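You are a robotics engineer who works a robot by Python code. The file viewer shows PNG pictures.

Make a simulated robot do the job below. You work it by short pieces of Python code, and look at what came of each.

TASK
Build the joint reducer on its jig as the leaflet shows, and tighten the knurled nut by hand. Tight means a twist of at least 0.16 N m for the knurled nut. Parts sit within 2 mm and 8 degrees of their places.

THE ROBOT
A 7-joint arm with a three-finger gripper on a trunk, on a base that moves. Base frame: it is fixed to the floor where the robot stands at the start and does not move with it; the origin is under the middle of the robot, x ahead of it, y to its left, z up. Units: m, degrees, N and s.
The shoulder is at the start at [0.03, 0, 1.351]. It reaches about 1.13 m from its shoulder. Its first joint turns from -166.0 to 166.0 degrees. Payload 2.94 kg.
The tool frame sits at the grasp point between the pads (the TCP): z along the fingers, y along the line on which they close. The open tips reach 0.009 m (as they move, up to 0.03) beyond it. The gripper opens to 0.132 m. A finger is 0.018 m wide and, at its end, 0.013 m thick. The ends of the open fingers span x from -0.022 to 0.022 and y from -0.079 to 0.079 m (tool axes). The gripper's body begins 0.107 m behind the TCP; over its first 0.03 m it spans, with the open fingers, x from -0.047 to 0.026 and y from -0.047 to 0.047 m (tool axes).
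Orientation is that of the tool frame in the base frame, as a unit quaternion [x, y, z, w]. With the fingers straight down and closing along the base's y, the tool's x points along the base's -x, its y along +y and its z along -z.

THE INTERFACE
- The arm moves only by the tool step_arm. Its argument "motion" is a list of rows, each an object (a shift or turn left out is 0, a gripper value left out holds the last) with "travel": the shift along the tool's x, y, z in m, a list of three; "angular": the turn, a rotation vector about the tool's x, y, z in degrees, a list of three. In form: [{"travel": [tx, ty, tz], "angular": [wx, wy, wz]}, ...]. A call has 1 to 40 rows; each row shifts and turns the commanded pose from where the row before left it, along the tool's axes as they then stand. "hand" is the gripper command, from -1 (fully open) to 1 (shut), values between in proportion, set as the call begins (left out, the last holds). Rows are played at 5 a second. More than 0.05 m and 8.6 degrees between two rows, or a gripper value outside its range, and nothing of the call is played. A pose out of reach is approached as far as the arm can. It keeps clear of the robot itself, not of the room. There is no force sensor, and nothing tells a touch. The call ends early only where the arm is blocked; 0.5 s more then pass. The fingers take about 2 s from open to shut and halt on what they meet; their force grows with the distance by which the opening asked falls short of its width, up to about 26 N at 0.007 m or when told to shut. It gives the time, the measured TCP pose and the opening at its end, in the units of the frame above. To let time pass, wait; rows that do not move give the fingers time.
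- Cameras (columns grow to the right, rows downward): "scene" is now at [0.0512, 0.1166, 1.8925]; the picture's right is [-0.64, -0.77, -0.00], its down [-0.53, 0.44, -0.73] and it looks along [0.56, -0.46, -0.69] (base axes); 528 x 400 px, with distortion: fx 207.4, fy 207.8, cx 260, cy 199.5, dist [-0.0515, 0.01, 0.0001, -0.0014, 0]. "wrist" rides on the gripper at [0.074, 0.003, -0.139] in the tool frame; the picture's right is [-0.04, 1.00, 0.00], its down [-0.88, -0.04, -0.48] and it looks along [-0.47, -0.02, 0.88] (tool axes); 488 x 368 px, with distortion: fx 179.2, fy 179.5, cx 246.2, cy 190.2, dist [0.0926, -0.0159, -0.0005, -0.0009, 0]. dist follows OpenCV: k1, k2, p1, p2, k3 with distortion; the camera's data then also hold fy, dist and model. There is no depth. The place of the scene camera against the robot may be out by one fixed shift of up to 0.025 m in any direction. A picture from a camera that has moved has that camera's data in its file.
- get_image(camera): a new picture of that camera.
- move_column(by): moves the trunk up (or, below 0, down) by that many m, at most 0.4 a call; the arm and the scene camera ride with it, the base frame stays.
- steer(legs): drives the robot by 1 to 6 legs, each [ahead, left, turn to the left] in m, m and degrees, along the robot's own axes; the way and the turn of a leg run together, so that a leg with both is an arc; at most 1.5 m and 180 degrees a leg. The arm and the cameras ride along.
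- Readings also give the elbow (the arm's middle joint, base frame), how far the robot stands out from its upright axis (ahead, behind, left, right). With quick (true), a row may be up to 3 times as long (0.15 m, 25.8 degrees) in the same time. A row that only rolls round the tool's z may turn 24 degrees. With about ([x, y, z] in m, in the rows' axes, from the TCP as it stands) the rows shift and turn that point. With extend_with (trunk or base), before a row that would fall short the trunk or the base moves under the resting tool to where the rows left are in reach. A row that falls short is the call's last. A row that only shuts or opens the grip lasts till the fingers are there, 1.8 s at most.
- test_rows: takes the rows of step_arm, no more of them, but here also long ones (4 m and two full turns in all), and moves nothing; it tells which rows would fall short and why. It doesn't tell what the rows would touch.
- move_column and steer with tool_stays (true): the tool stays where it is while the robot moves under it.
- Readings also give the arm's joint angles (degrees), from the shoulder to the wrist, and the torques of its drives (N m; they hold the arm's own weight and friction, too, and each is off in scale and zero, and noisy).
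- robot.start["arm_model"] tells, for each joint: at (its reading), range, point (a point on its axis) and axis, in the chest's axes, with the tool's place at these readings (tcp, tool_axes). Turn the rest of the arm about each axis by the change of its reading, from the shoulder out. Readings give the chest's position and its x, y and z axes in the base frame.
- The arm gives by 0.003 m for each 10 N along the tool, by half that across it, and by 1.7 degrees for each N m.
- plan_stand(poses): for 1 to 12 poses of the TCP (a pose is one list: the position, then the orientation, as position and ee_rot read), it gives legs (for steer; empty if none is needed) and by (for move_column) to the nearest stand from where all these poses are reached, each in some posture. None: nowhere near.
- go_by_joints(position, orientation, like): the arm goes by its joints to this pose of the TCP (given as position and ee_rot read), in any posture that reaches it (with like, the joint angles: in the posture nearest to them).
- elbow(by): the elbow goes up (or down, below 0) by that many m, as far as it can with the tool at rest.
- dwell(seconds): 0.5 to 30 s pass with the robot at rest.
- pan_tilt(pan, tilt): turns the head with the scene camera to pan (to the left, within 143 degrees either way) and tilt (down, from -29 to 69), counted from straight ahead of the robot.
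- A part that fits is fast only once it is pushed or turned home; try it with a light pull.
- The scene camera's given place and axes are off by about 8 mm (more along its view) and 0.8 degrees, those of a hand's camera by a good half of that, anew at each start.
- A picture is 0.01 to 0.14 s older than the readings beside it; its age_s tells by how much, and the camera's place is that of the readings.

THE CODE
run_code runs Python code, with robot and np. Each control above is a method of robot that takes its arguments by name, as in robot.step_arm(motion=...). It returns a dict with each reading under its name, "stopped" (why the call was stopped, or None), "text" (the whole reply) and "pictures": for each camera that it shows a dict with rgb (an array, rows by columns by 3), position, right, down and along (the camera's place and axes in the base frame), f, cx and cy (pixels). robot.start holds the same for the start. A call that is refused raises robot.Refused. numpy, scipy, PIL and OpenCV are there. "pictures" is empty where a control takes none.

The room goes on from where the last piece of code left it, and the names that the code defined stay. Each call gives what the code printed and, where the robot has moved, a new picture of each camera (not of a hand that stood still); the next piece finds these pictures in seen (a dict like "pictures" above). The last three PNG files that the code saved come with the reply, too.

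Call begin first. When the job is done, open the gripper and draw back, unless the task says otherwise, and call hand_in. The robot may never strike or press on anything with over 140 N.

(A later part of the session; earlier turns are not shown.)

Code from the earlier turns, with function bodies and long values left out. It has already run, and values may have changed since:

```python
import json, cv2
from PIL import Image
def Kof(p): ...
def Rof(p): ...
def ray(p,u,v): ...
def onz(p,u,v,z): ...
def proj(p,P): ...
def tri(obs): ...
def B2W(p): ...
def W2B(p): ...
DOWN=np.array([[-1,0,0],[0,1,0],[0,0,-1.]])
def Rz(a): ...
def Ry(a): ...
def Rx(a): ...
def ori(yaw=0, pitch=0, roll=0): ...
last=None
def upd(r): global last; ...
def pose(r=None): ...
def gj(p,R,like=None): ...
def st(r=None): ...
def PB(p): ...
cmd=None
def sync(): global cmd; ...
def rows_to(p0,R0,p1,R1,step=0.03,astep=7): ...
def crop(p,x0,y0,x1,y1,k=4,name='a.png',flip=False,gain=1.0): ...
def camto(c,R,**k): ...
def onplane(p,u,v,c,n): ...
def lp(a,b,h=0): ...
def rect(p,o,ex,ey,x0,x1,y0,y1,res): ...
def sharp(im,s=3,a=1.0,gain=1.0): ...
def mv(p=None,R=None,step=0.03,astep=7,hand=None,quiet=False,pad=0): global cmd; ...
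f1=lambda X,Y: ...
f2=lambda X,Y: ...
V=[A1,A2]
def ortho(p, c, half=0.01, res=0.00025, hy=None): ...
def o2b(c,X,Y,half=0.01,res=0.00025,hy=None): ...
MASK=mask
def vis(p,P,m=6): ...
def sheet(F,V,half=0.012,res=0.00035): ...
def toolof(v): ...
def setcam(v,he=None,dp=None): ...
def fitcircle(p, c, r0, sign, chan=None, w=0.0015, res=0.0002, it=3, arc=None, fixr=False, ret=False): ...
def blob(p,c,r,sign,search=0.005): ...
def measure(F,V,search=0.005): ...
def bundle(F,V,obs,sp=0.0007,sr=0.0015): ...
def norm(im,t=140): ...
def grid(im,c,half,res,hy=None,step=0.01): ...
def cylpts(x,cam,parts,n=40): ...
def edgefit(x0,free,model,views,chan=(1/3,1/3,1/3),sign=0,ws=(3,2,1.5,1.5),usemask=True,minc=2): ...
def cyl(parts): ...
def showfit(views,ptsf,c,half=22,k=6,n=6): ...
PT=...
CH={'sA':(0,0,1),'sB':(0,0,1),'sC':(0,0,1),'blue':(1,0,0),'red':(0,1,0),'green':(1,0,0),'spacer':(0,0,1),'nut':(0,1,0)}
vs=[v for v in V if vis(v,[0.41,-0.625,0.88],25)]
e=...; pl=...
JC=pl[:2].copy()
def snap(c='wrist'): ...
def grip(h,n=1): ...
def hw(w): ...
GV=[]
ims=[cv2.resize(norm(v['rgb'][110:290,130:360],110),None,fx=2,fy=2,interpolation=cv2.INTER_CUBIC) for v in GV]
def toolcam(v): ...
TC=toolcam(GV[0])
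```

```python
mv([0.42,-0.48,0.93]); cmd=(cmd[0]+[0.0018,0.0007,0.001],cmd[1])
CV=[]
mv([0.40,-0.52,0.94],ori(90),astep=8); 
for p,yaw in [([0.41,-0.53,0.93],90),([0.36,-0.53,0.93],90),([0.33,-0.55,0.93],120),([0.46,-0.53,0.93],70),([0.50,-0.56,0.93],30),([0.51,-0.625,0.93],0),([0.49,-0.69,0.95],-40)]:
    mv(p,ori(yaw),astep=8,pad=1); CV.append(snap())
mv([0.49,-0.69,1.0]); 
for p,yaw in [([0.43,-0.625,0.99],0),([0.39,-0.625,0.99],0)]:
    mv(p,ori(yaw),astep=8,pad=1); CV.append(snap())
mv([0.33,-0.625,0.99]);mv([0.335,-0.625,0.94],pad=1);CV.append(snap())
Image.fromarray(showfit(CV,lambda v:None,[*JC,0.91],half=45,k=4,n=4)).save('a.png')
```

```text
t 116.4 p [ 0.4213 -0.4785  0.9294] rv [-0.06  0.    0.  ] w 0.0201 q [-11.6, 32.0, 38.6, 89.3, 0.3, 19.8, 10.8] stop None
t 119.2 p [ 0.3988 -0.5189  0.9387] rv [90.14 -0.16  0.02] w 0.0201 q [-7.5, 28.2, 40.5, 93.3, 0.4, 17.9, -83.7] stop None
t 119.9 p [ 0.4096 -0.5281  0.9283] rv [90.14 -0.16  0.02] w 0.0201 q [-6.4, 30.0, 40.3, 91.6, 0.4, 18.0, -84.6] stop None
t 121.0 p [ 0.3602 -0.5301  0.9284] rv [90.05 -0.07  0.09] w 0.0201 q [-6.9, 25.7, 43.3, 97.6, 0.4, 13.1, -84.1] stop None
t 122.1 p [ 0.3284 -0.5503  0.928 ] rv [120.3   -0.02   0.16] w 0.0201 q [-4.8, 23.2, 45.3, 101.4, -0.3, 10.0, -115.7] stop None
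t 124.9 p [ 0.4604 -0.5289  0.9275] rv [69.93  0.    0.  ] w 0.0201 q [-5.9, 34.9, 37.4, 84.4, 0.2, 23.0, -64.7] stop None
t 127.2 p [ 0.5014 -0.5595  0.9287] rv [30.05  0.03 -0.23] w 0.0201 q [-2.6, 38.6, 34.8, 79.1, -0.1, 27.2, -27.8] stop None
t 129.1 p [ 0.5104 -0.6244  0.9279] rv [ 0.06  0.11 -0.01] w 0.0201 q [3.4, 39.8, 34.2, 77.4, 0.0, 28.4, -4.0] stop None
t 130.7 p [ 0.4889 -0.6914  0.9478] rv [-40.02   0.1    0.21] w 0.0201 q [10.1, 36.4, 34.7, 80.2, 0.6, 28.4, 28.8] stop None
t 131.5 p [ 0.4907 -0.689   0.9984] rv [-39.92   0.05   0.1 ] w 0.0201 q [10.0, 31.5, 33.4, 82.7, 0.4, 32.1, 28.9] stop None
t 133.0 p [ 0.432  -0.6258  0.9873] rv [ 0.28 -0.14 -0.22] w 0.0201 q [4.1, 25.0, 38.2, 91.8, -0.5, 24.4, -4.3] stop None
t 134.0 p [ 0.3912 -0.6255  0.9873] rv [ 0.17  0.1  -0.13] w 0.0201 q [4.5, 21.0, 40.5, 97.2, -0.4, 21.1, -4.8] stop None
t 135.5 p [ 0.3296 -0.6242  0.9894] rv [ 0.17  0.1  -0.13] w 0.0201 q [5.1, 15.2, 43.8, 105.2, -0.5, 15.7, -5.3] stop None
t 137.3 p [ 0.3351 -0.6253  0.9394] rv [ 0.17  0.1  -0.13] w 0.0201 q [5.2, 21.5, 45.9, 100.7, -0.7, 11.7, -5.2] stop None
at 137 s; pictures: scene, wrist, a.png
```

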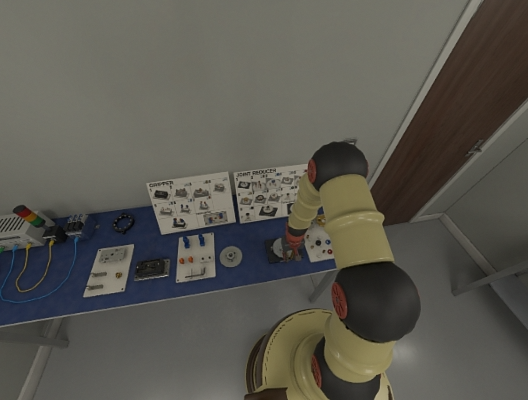

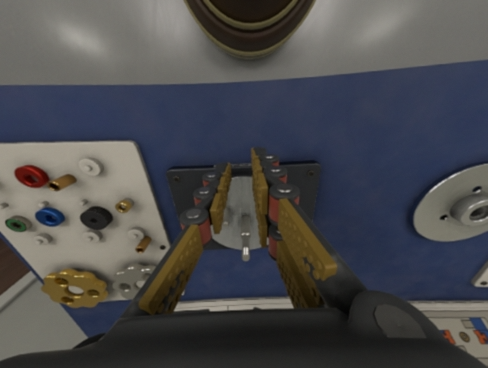

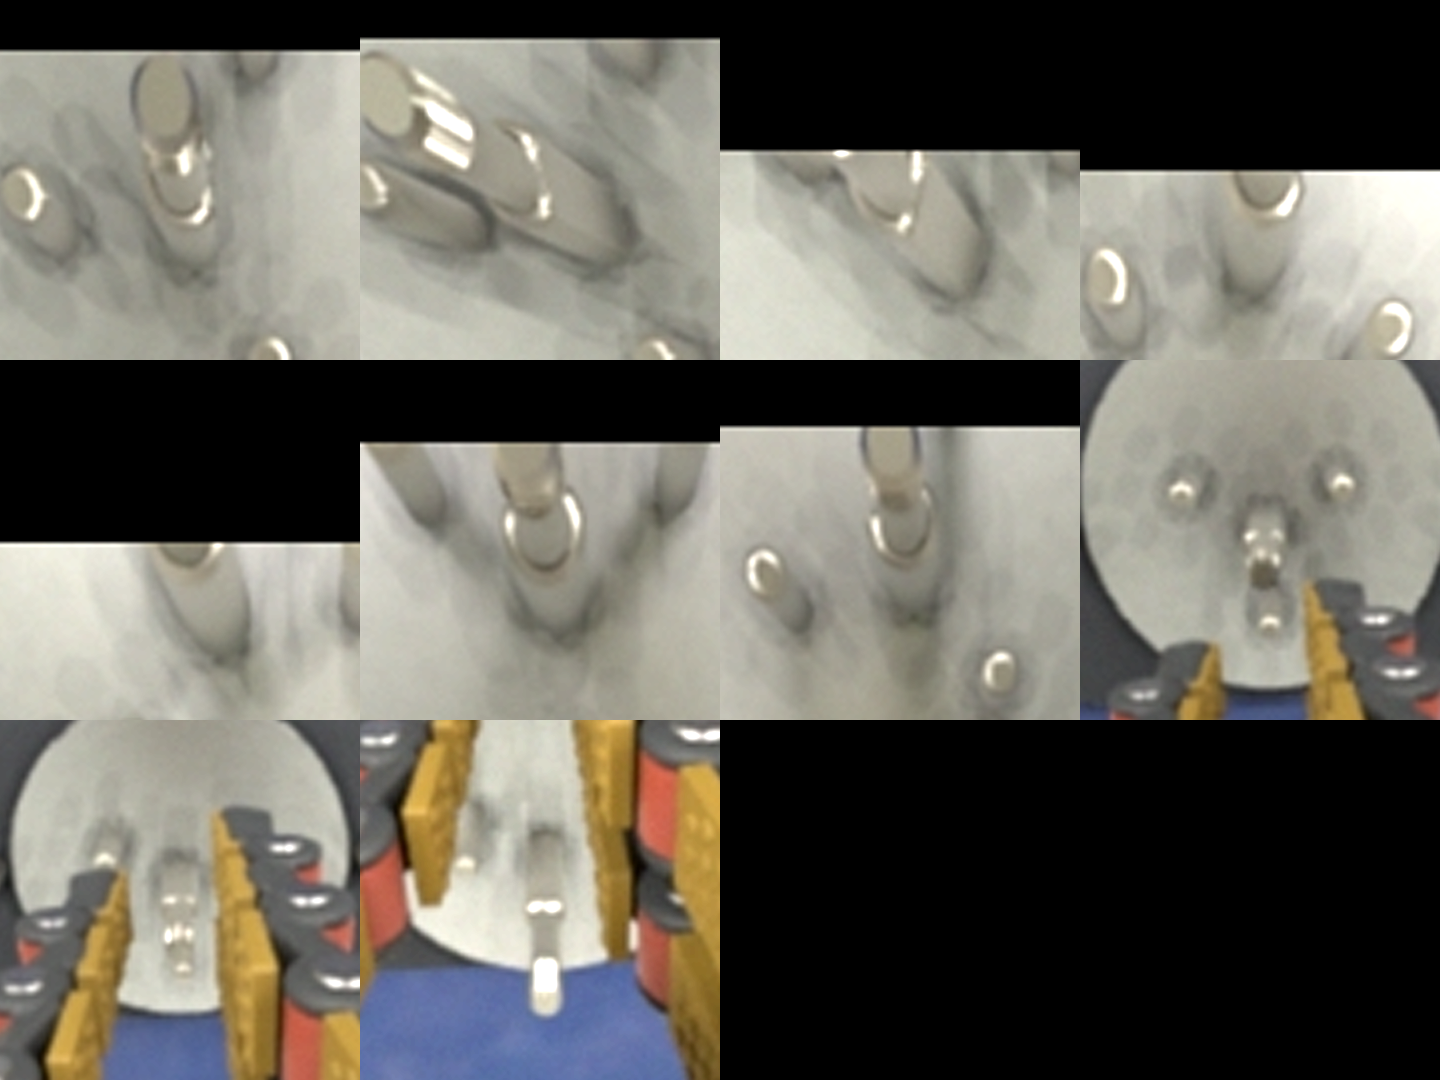

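```python
def shiftcam(v,d):
    v['position']=v['position']+d; v['T']=(v['T'][0]+d,v['T'][1])
def fingermask(w):
    m=np.zeros((368,488),np.uint8); m[300:]=1
    for sgn,x0,x1 in [(1,-0.025,0.025),(-1,-0.012,0.012)]:
        pts=[[x,sgn*(w/2+dy),z] for x in (x0,x1) for dy,z in [(-0.001,0.031),(0.014,0.031),(-0.001,-0.04),(0.022,-0.04)]]
        cv2.fillConvexPoly(m,cv2.convexHull(proj(TC,pts).astype(np.int32)),1)
        pts=[[x,sgn*y,z] for x in (x0,x1) for y,z in [(w/2-0.001,-0.03),(w/2+0.022,-0.03),(0.01,-0.105),(0.055,-0.105)]]
        cv2.fillConvexPoly(m,cv2.convexHull(proj(TC,pts).astype(np.int32)),1)
    return m
MASK0=MASK.copy()
def lockplate(v,z=False,quiet=False):
    global MASK
    MASK=fingermask(v['w']) if v.get('w',0.132)<0.12 else MASK0
    x,e,dbg=edgefit(pl,[0,1]+([3] if z else []),lambda x,c:cylpts(x,c,'f',160),[v],(1/3,1/3,1/3),-1,ws=(3,2,1.5))
    d=np.array([pl[0]-x[0],pl[1]-x[1],pl[3]-x[3]]); shiftcam(v,d); MASK=MASK0
    if not quiet: print('lock',d*1000,round(e,2),len(dbg[0][1]))
    return d
for v in CV: lockplate(v)
ims=[]
for v in CV:
    im=np.ascontiguousarray(norm(ortho(v,[*JC,0.911],0.035,0.00016),150))
    for a in (0,120,240):
        cv2.circle(im,(int(218-25*np.sin(np.radians(a))/0.16),int(218-25*np.cos(np.radians(a))/0.16)),22,(0,255,0),1)
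    cv2.circle(im,(218,218),37,(0,255,0),1)
    ims.append(im)
Image.fromarray(np.vstack([np.hstack(ims[i*3:i*3+3]) for i in range(3)])).save('a.png')
```

```text
lock [ 0.2724 -0.8853  0.    ] 0.24 49
lock [-0.5059 -0.6317  0.    ] 0.15 46
lock [ 1.0892 -1.0908  0.    ] 0.21 45
lock [-0.6611 -1.1822  0.    ] 0.1 44
lock [ 0.3413 -1.872   0.    ] 0.18 43
lock [-0.6592 -0.765   0.    ] 0.11 48
lock [ 0.008  -1.1391  0.    ] 0.21 49
lock [ 0.1929 -1.2029  0.    ] 0.1 63
lock [0.5723 0.043  0.    ] 0.09 39
lock [ 0.73   -1.6865  0.    ] 0.12 16
at 137 s; pictures: a.png
```

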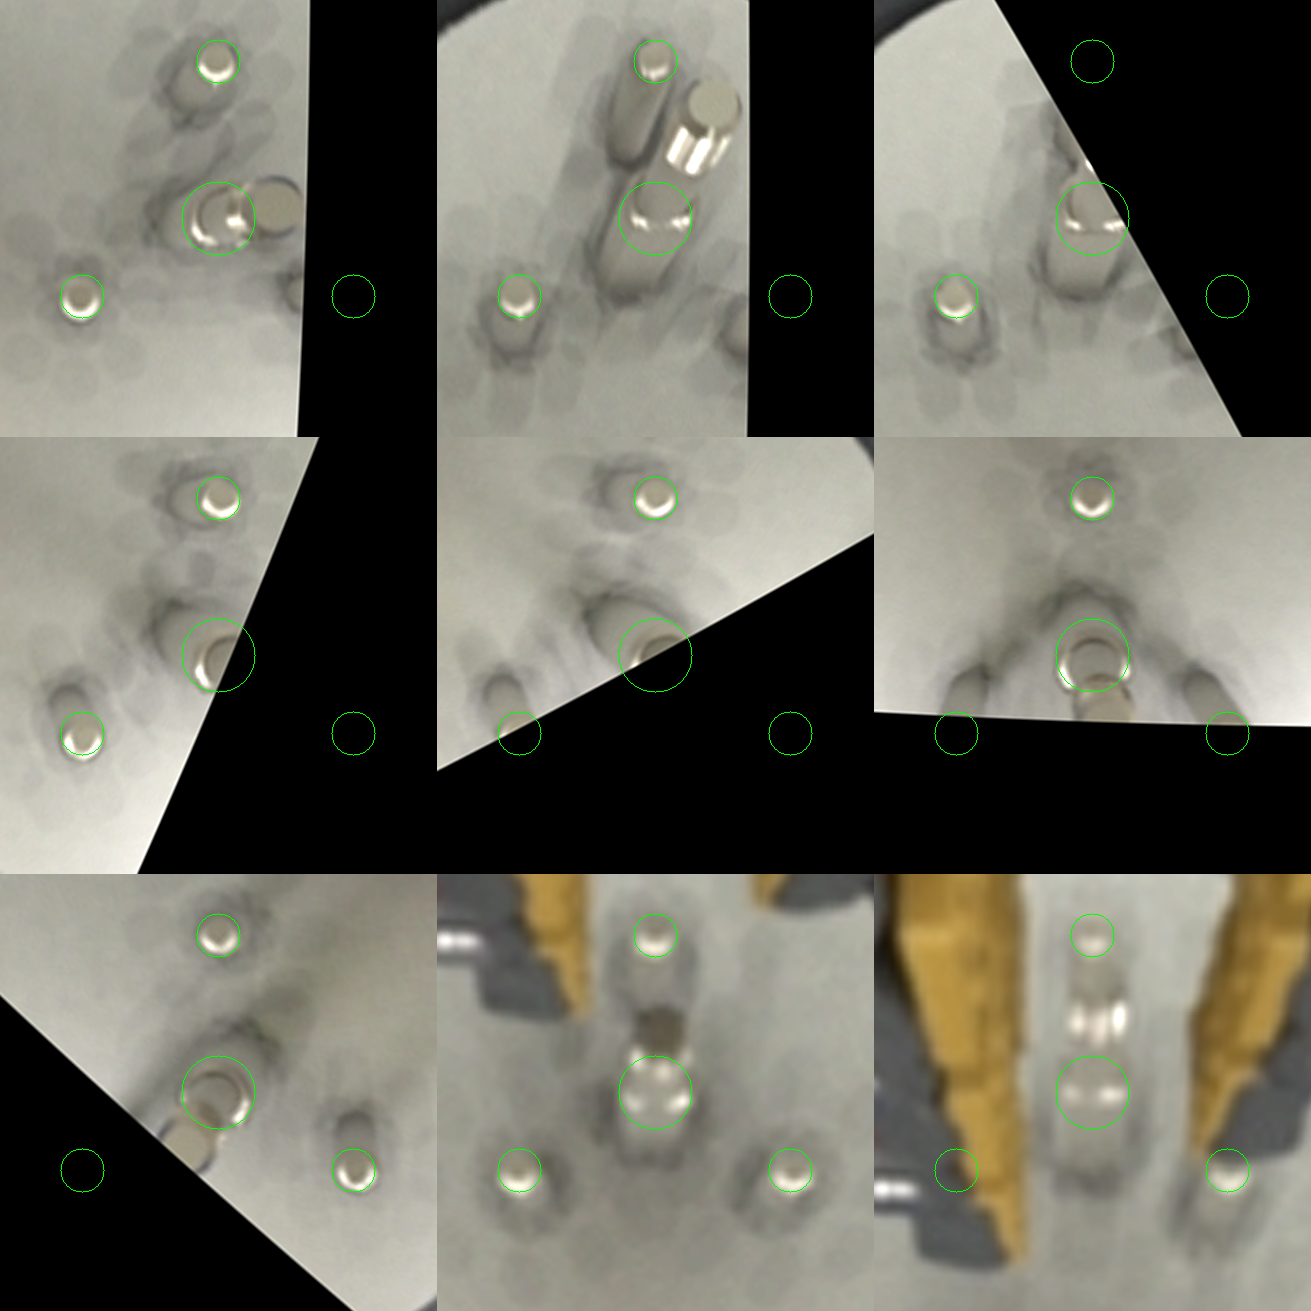

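```python
MASK=MASK0
out=[]
for k,c in {'p1':[0.439,-0.783,0.0095],'p2':[0.439,-0.838,0.0095],'p3':[0.439,-0.896,0.008],'p4':[0.3425,-0.797,0.0095]}.items():
    vs=[v for i,v in enumerate(V) if vis(v,[*c[:2],0.875],14) and i>=11]
    x,e,_=edgefit([c[0],c[1],0.867,0.877,c[2]],[0,1,3,4],cyl('fn'),vs,(1/3,1/3,1/3),-1,ws=(3,3,2,1.5,1.5),minc=0.5)
    print(k,x,e)
    out.append(showfit(vs[-6:],lambda v:cylpts(x,v['position'],'fnbs')[0],[x[0],x[1],(x[2]+x[3])/2],half=18,k=6))
Image.fromarray(np.vstack(out)).save('a.png')
c=[0.536,-0.845,0.880]
ims=[grid(norm(ortho(V[i],c,0.11,0.00033,0.055),150),c,0.11,0.00033,0.055) for i in [17,19,12,1,3,15]]
Image.fromarray(np.vstack([np.hstack(ims[:2]),np.hstack(ims[2:4]),np.hstack(ims[4:])])).save('b.png')
```

```text
p1 [ 0.4392 -0.7787  0.867   0.8734  0.0098] 0.10409186185292701
p2 [ 0.4394 -0.8364  0.867   0.8732  0.0097] 0.1007062745616914
p3 [ 0.4396 -0.8984  0.867   0.8728  0.0077] 0.18779822317345315
p4 [ 0.3398 -0.7949  0.867   0.874   0.0097] 0.19825062219798845
at 137 s; pictures: a.png, b.png
```

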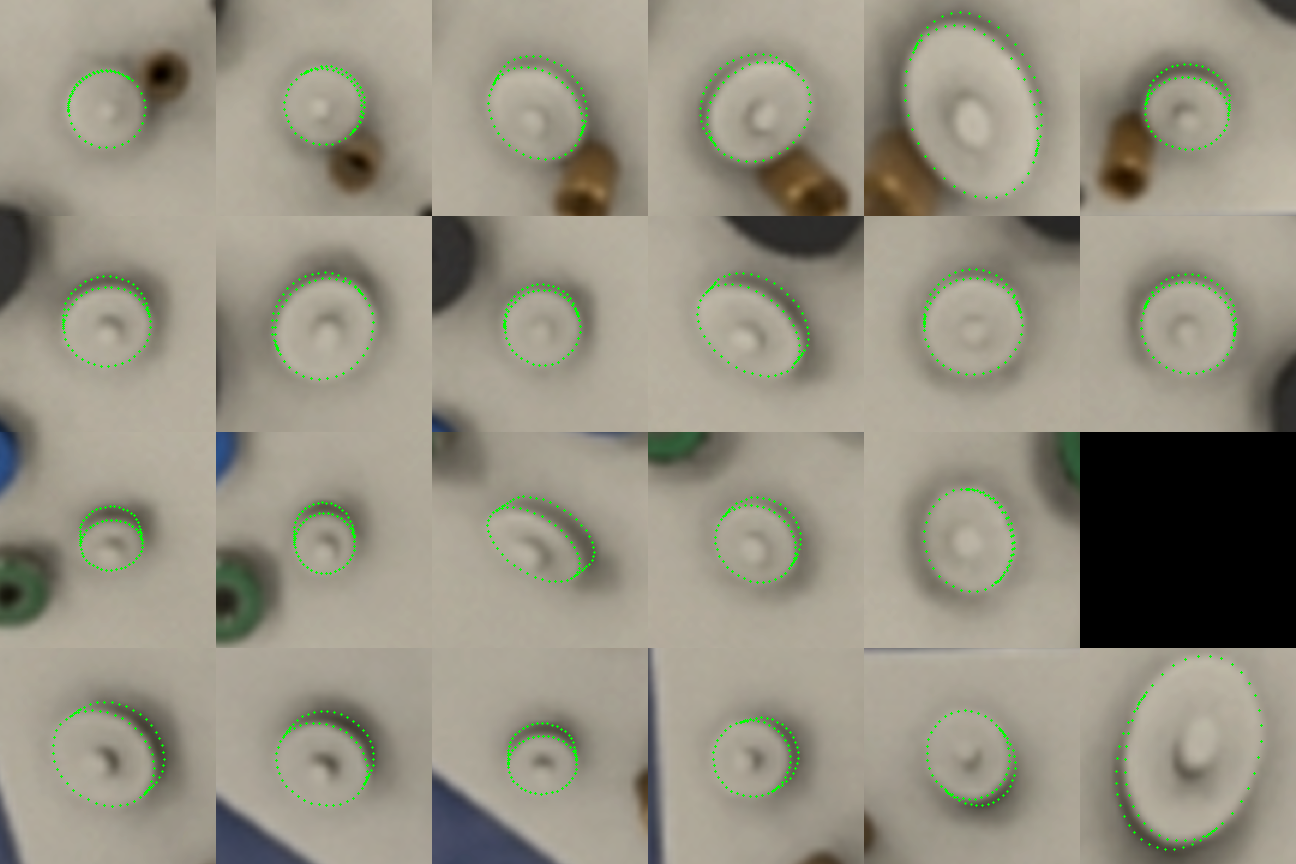

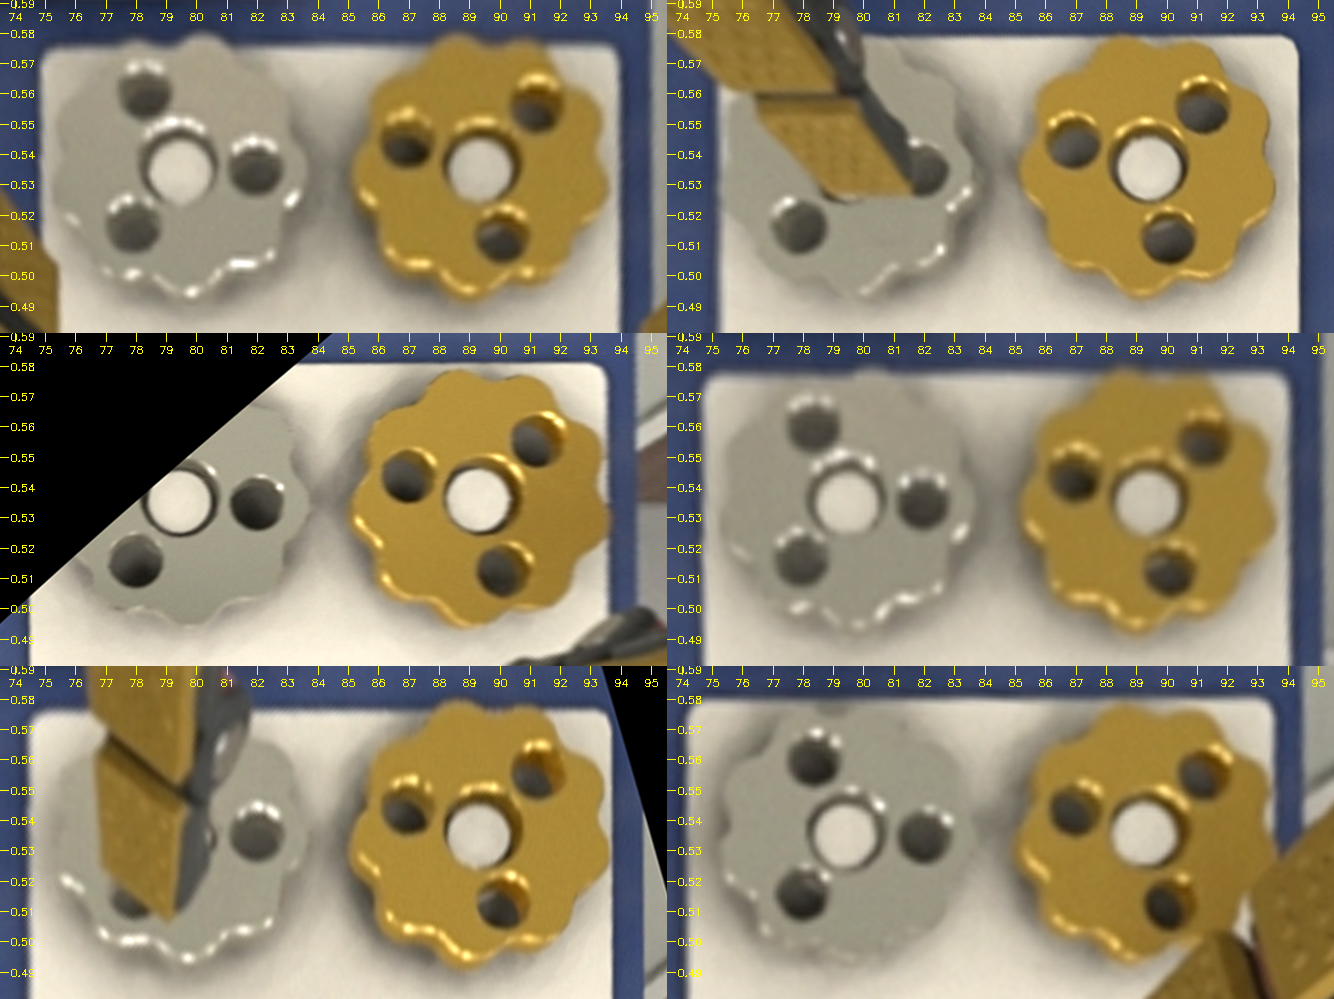

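```python
TIP=0.0295
def fitpart(v,x0,chan,free=(0,1),parts='fbs',sign=1,ws=(4,3,2,1.5),usemask=True):
    global MASK
    MASK=fingermask(v['w']) if v.get('w',0.132)<0.12 else MASK0
    x,e,dbg=edgefit(x0,free,cyl(parts),[v],chan,sign,ws=ws,usemask=usemask); MASK=MASK0
    return x,e,len(dbg[0][1])
def view(v,cyls=(),c=None,half=45,k=8,name='a.png',pts=None):
    c=c if c is not None else v['T'][0]+v['T'][1]@[0,0,0.03]
    def f(v):
        P=[cylpts(x,v['position'],'fnbs')[0] for x in cyls]+([pts] if pts is not None else [])
        return np.vstack(P) if P else None
    im=showfit([v],f,c,half,k,1)
    if name: Image.fromarray(im).save(name)
    return im
def rel(d,**k): return mv(cmd[0]+np.array(d,float),**k)
for k in ['sA','sB','sC']: PT[k][2:]=[0.8668,0.8865,0.0058]
mv([0.335,-0.625,1.0]); grip(hw(0.028))
mv([0.355,-0.826,1.0],ori(0))
mv([*PT['sB'][:2],0.93],pad=1)
v=snap();x,e,n=fitpart(v,PT['sB'],CH['sB']);print(x,e,n,x[:2]-v['T'][0][:2],v['T'][0])
view(v,[x])
```

```text
t 138.2 p [ 0.3359 -0.6256  0.9993] rv [ 0.17 -0.01 -0.11] w 0.0201 q [5.2, 14.6, 43.1, 104.9, -0.5, 17.2, -5.4] stop None
t 141.5 p [ 0.355  -0.8247  0.9974] rv [0.17 0.   0.  ] w 0.028 q [27.7, 22.3, 39.0, 94.3, -0.3, 24.1, -28.1] stop None
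t 142.8 p [ 0.3521 -0.827   0.9287] rv [0.17 0.   0.  ] w 0.028 q [28.0, 29.6, 41.5, 90.0, -0.3, 18.6, -28.3] stop None
[ 0.3551 -0.8258  0.8668  0.8865  0.0058] 0.09857741939297071 50 [0.0017 0.0002] [ 0.3534 -0.826   0.9288]
at 143 s; pictures: scene, wrist, a.png
```

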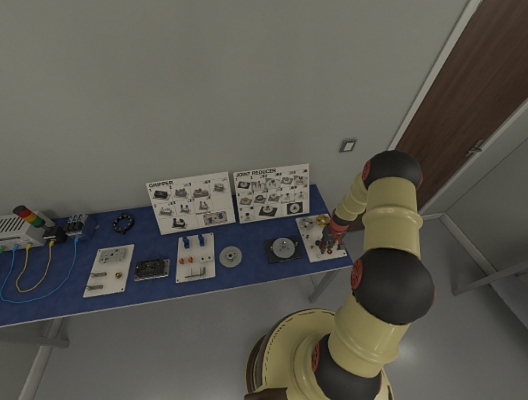

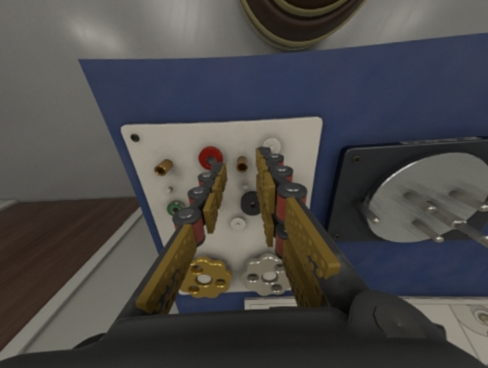

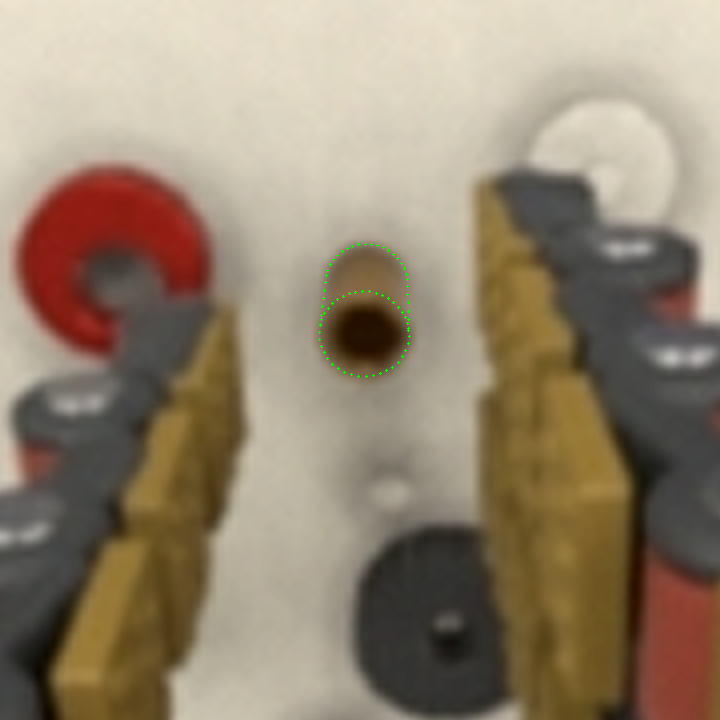

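```python
grip(hw(0.022))
rel([0.0017,0.0002-0.0007,0])
mv([*cmd[0][:2],0.9065],step=0.01,pad=1)
v=snap();x,e,n=fitpart(v,PT['sB'],CH['sB']);print(x,e,n,x[:2]-v['T'][0][:2],v['T'][0])
view(v,[x])
```

```text
t 144.2 p [ 0.3554 -0.8261  0.9274] rv [ 0.06  0.46 -0.05] w 0.0222 q [27.9, 30.0, 41.3, 89.5, -0.2, 19.1, -28.3] stop None
t 145.2 p [ 0.3571 -0.8272  0.9048] rv [ 0.06  0.46 -0.05] w 0.0222 q [27.8, 32.7, 41.9, 87.8, -0.3, 17.6, -28.2] stop None
[ 0.3545 -0.827   0.8668  0.8865  0.0058] 0.31117037827254096 40 [-0.0021  0.0007] [ 0.3566 -0.8277  0.9052]
at 145 s; pictures: scene, wrist, a.png
```

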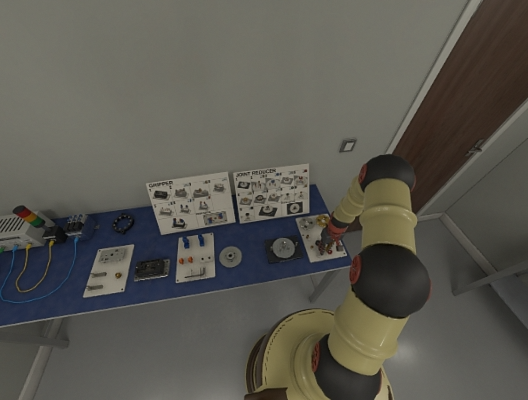

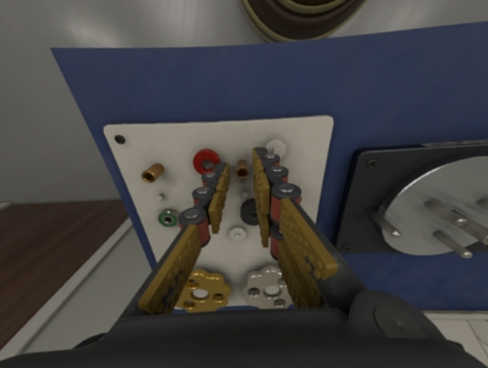

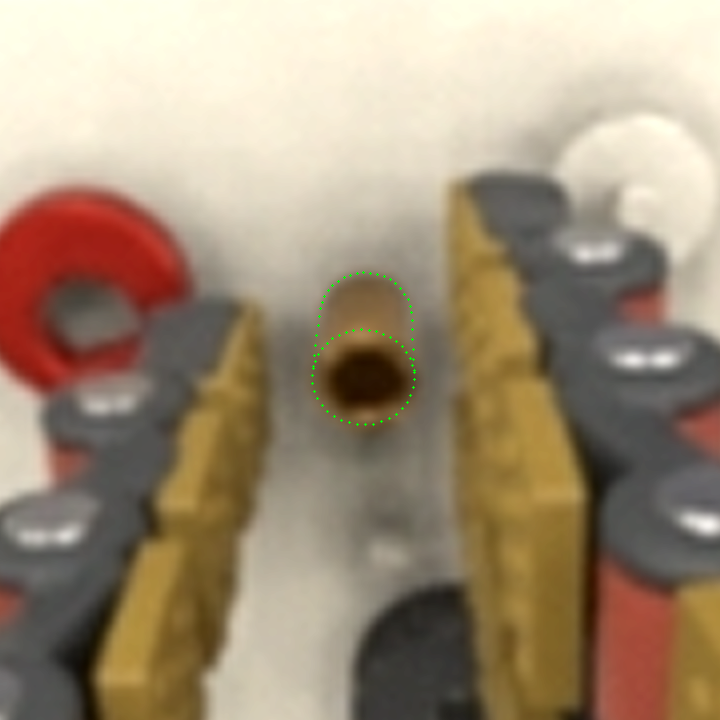

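```python
def servo(meas,tol=0.0004,n=6,gain=0.8,maxstep=0.004):
    for i in range(n):
        v=snap(); d=np.array(meas(v)); print(' err mm',(d*1000).round(2),'T',v['T'][0],'cmd',cmd[0])
        if np.linalg.norm(d)<tol or i==n-1: return v,d
        d=d*gain
        if np.linalg.norm(d)>maxstep: d*=maxstep/np.linalg.norm(d)
        rel([d[0],d[1],d[2] if len(d)>2 else 0],quiet=True,pad=1)
PT['sB'][3]=0.888
def m_pick(k,off=(0,0)):
    def m(v):
        x,e,n=fitpart(v,PT[k],CH[k]); m.x=x
        return x[:2]-(v['T'][0]+v['T'][1]@[off[0],off[1],0.03])[:2]
    return m
m=m_pick('sB',(0,0.0007));v,d=servo(m);view(v,[m.x])
```

```text
err mm [-1.89  0.18] T [ 0.3566 -0.8277  0.9052] cmd [ 0.3564 -0.8269  0.9065]
 err mm [-0.63  0.53] T [ 0.3544 -0.8277  0.9054] cmd [ 0.3549 -0.8268  0.9065]
 err mm [-0.26 -0.11] T [ 0.3555 -0.8267  0.9042] cmd [ 0.3544 -0.8264  0.9065]
at 146 s; pictures: scene, wrist, a.png
```

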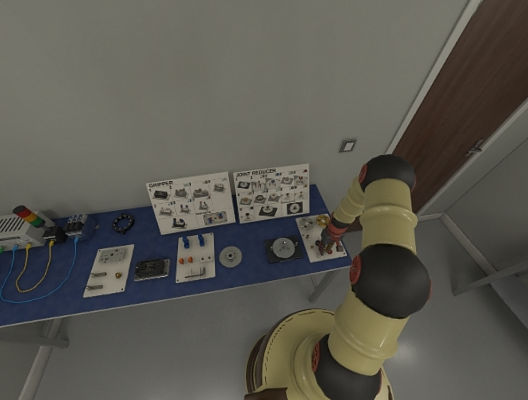

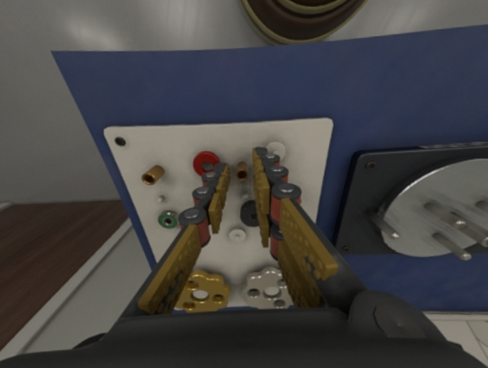

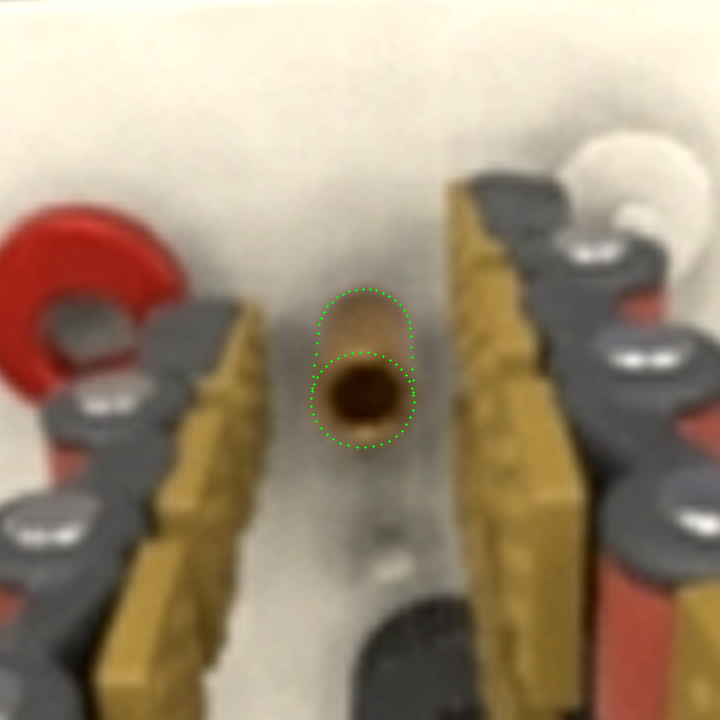

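```python
print(grip(hw(0.0065),3)); upd(robot.dwell(seconds=0.5)); print(last['grip_width'])
v0=snap()
rel([0,0,0.03],step=0.01,pad=1)
v=snap()
Image.fromarray(np.hstack([view(v0,name=None,half=40),view(v,name=None,half=40)])).save('a.png')
```

```text
0.0105
0.0105
t 149.4 p [ 0.3547 -0.8267  0.9358] rv [ 0.06  0.23 -0.03] w 0.0105 q [27.9, 29.1, 41.3, 90.2, 0.1, 19.3, -28.6] stop None
at 149 s; pictures: scene, wrist, a.png
```

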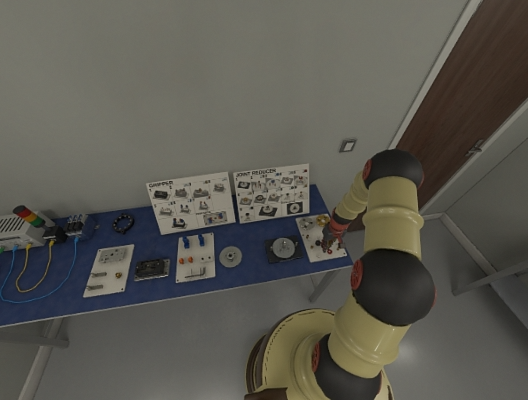

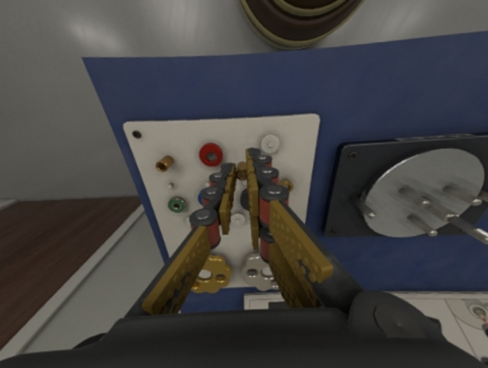

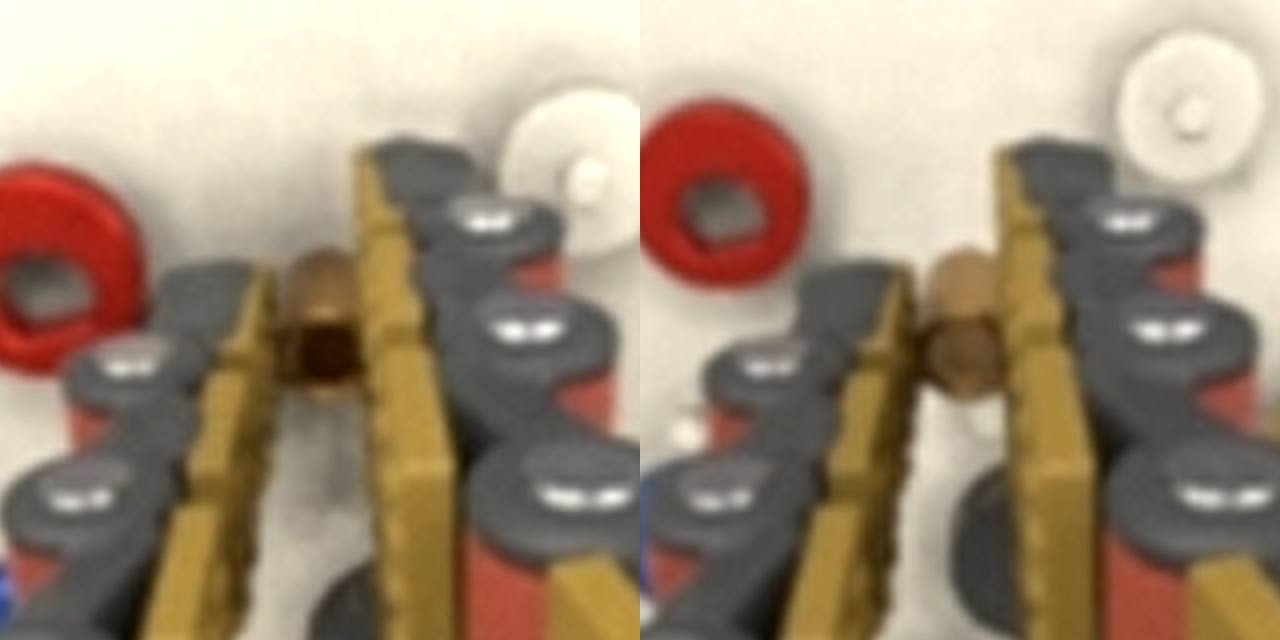

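```python
def canon(v):
    q=toolcam(v)
    for k in ['position','right','down','along']: q[k]=DOWN@q[k]
    q['T']=(np.zeros(3),DOWN); return q
def c2b(v,p):  # canonical hand coords -> bench
    return v['T'][0]+v['T'][1]@(DOWN.T@np.array(p,float))
vc=canon(v)
hx,e,n=fitpart(vc,[0,0.001,-0.0382,-0.017,0.0058],(0,0,1),parts='fb',ws=(2,1.5,1.5),usemask=True);print(hx,e,n)
im0=view(vc,[hx],name=None,half=40)
PIN=[JC+[0.025,0],JC+[-0.0128,0.0218],JC+[-0.0128,-0.0218]]
mv([0.355,-0.826,1.01]); mv([*PIN[0],1.01],ori(-28)); mv([*PIN[0],0.958],step=0.015,pad=1)
def pincyl(p,z1=0.911): return np.array([p[0],p[1],0.8823,z1,0.0035])
def m_place(tgt,h):
    def m(v):
        lockplate(v,quiet=True); return np.array(tgt)[:2]-c2b(v,h)[:2]
    return m
v,d=servo(m_place(PIN[0],hx[:3]))
Image.fromarray(np.hstack([im0,view(v,[pincyl(p) for p in PIN],name=None,half=40)])).save('a.png')
```

```text
[-0.0003  0.0016 -0.0382 -0.017   0.0058] 0.12180091452547881 14
t 150.5 p [ 0.3556 -0.8258  1.0087] rv [ 0.06  0.23 -0.03] w 0.0105 q [27.8, 21.3, 38.7, 94.6, 0.1, 25.3, -28.5] stop None
t 152.7 p [ 0.4367 -0.6221  1.0078] rv [-27.91   0.03  -0.25] w 0.0105 q [3.8, 23.4, 37.7, 91.6, -0.6, 27.1, 24.1] stop None
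t 154.8 p [ 0.4369 -0.6243  0.9565] rv [-27.91   0.21  -0.08] w 0.0105 q [4.1, 28.6, 39.5, 88.7, 0.3, 23.0, 23.0] stop None
 err mm [-0.5  -2.34] T [ 0.4363 -0.6246  0.9558] cmd [ 0.4361 -0.6254  0.958 ]
 err mm [ 0.06 -0.05] T [ 0.4356 -0.627   0.9564] cmd [ 0.4357 -0.6273  0.958 ]
at 155 s; pictures: scene, wrist, a.png
```

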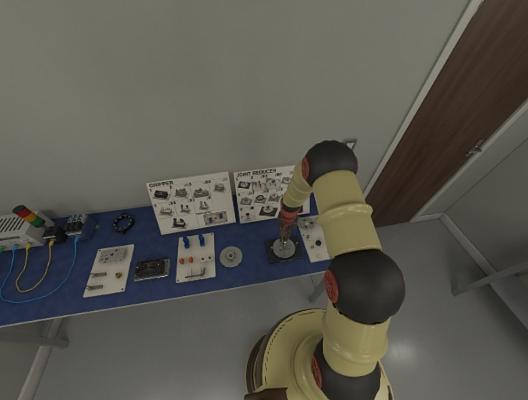

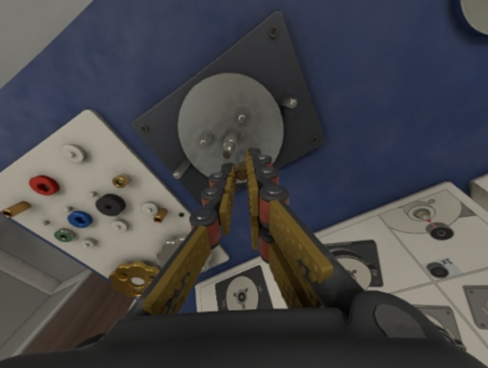

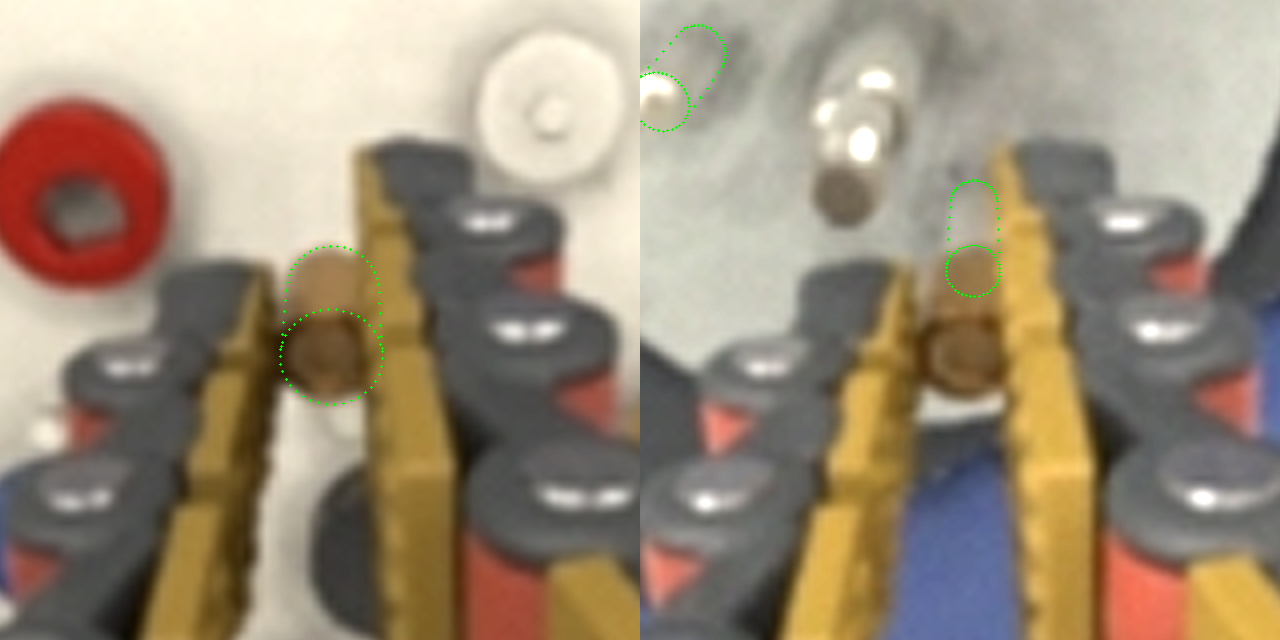

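```python
def down(meas,zend,dz=0.002,lag0=None,maxlag=0.0022,gain=0.5,corr_until=-1,verbose=True):
    v=snap(); d=np.array(meas(v))
    lag=lambda v:(v['T'][0][2]+v['tool'][0][2])/2-cmd[0][2]
    if lag0 is None: lag0=lag(v)
    while cmd[0][2]>zend+1e-6:
        s=min(dz,cmd[0][2]-zend); c=np.clip(d[:2]*gain,-0.001,0.001) if cmd[0][2]>corr_until else np.zeros(2)
        r=rel([c[0],c[1],-s],quiet=True,pad=1); v=snap(); d=np.array(meas(v)); L=lag(v)-lag0
        if verbose: print('z %.4f lag %.1f err'%(cmd[0][2],L*1000),(d*1000).round(1),'tq',r['joint torques'],'w',r['grip_width'])
        if L>maxlag: print('LAG'); return v,False
    return v,True
m=m_place(PIN[0],hx[:3])
v,ok=down(m,0.954,lag0=-0.0014)
v,d=servo(m)
v,ok=down(m,0.942,lag0=-0.0014)
view(v,[pincyl(p) for p in PIN])
```

```text
z 0.9560 lag 0.2 err [-0.   0.4] tq [2.96, -28.97, -20.06, -7.22, -0.1, -0.01, 0.43] w 0.0105
z 0.9540 lag 0.4 err [ 0.  -0.3] tq [2.7, -29.35, -20.47, -7.12, -0.15, -0.17, 0.29] w 0.0105
 err mm [ 0.03 -0.3 ] T [ 0.4357 -0.6267  0.9531] cmd [ 0.4357 -0.6271  0.954 ]
z 0.9520 lag -0.4 err [-1.1  0.3] tq [3.15, -29.07, -20.38, -7.2, -0.11, 0.1, 0.23] w 0.0105
z 0.9500 lag 0.4 err [-0.   0.1] tq [3.43, -28.59, -19.69, -7.19, -0.02, -0.15, 0.25] w 0.0105
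z 0.9480 lag -0.2 err [-0.2 -0.4] tq [3.54, -29.74, -19.78, -6.74, -0.31, -0.09, 0.26] w 0.0105
z 0.9460 lag 0.3 err [-0.1 -0.4] tq [4.66, -27.94, -20.23, -6.58, -0.31, 0.09, 0.24] w 0.0105
z 0.9440 lag 1.8 err [-0.2 -0.5] tq [4.46, -28.51, -19.78, -6.08, -0.35, -0.05, 0.21] w 0.0105
z 0.9420 lag 1.1 err [-0.1 -0.3] tq [4.81, -28.71, -19.36, -6.47, -0.57, -0.07, 0.32] w 0.0105
at 160 s; pictures: scene, wrist, a.png
```

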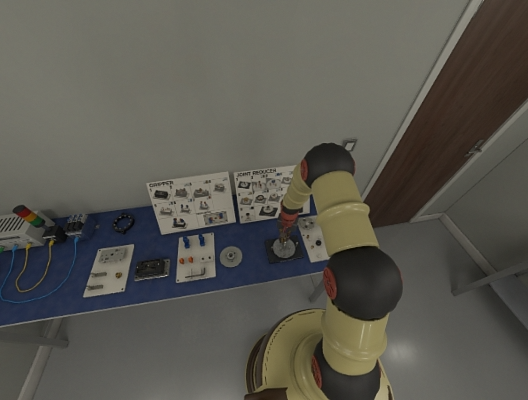

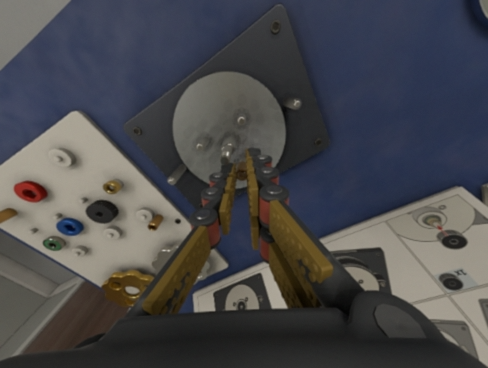

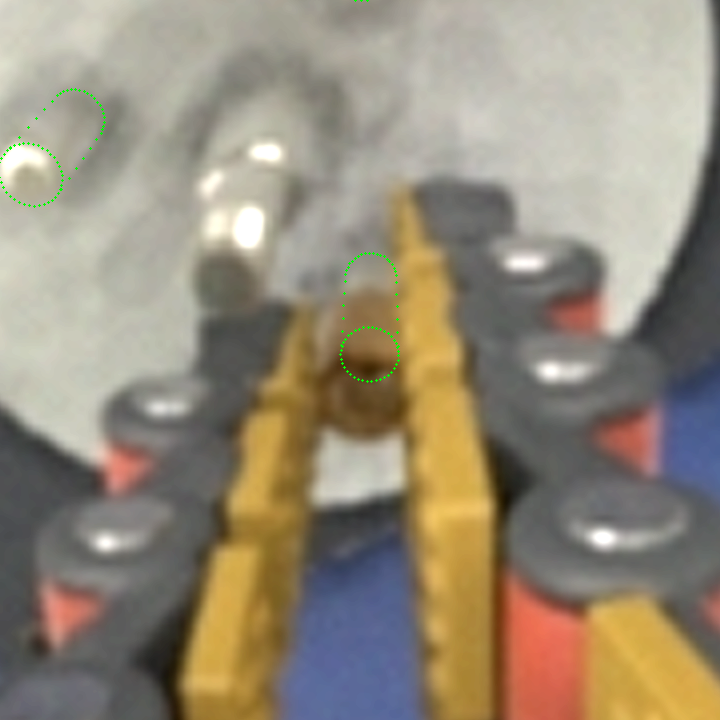

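```python
r=rel([0,0.001,0],pad=1);print(r['joint torques'])
v,ok=down(m,0.9225,lag0=-0.0014,gain=0,dz=0.003)
view(v,[pincyl(p) for p in PIN])
```

```text
t 160.3 p [ 0.4363 -0.6257  0.942 ] rv [-27.95   0.19   0.18] w 0.0105 q [4.5, 30.2, 39.9, 87.8, 0.9, 21.9, 22.1] stop None
[5.06, -29.01, -19.6, -5.7, -0.42, 0.03, 0.21]
z 0.9390 lag 0.0 err [-0.2 -0.5] tq [4.76, -29.43, -18.94, -5.78, -0.54, 0.08, 0.34] w 0.0105
z 0.9360 lag 0.6 err [-0.3 -0.5] tq [4.69, -28.8, -19.19, -6.38, -0.47, -0.06, 0.21] w 0.0105
z 0.9330 lag 0.2 err [-0.2 -0.5] tq [5.2, -29.11, -19.64, -6.49, -0.49, -0.27, 0.26] w 0.0105
z 0.9300 lag -0.5 err [-0.1 -0.5] tq [2.83, -30.96, -20.32, -6.68, -0.36, -0.31, 0.14] w 0.0105
z 0.9270 lag -0.0 err [-0.1 -0.5] tq [3.42, -30.18, -19.08, -6.75, -0.13, -0.03, 0.35] w 0.0105
z 0.9240 lag -0.5 err [-0.2 -0.6] tq [3.59, -30.22, -19.31, -5.53, -0.27, 0.02, 0.29] w 0.0105
z 0.9225 lag 0.0 err [ 0.2 -0.4] tq [4.01, -29.2, -19.06, -6.06, 0.02, 0.05, 0.24] w 0.0105
at 164 s; pictures: scene, wrist, a.png
```

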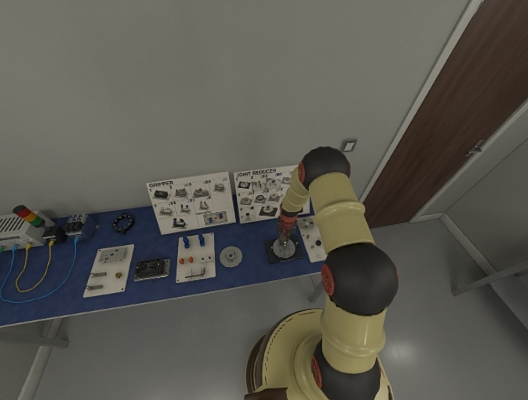

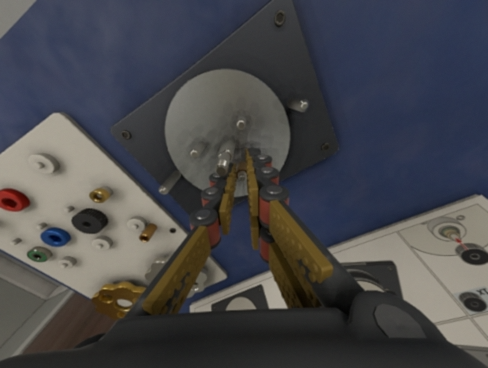

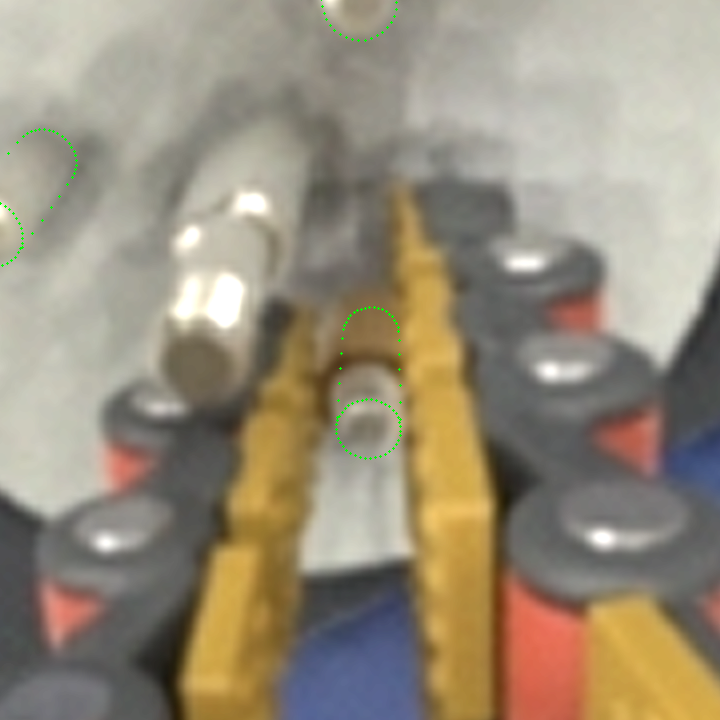

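```python
v,ok=down(m,0.9195,lag0=-0.0014,gain=0,dz=0.001,maxlag=0.0018)
grip(hw(0.019),2)
mv([*cmd[0][:2],0.99],step=0.015); mv([0.42,-0.625,1.0],pad=1)
v=snap();lockplate(v)
def slv(p): return np.array([p[0],p[1],0.8823,0.9035,0.0058])
view(v,[slv(PIN[0])],c=[*JC,0.9])
```

```text
z 0.9215 lag 1.0 err [ 0.2 -0.3] tq [3.17, -28.44, -17.37, -4.2, -0.28, 0.54, 0.25] w 0.0105
z 0.9205 lag 2.0 err [ 0.2 -0.3] tq [5.56, -26.38, -16.36, -4.73, -0.48, 0.03, 0.36] w 0.0105
LAG
t 168.0 p [ 0.4344 -0.6268  0.9879] rv [-27.8    0.11  -0.04] w 0.0183 q [4.4, 25.1, 38.6, 90.7, 0.3, 25.4, 22.7] stop None
t 168.8 p [ 0.4202 -0.6253  0.9968] rv [-27.8    0.11  -0.04] w 0.0183 q [4.3, 22.7, 39.1, 93.1, 0.3, 24.9, 22.9] stop None
lock [-1.3857 -0.0057  0.    ] 0.12 57
at 169 s; pictures: scene, wrist, a.png
```

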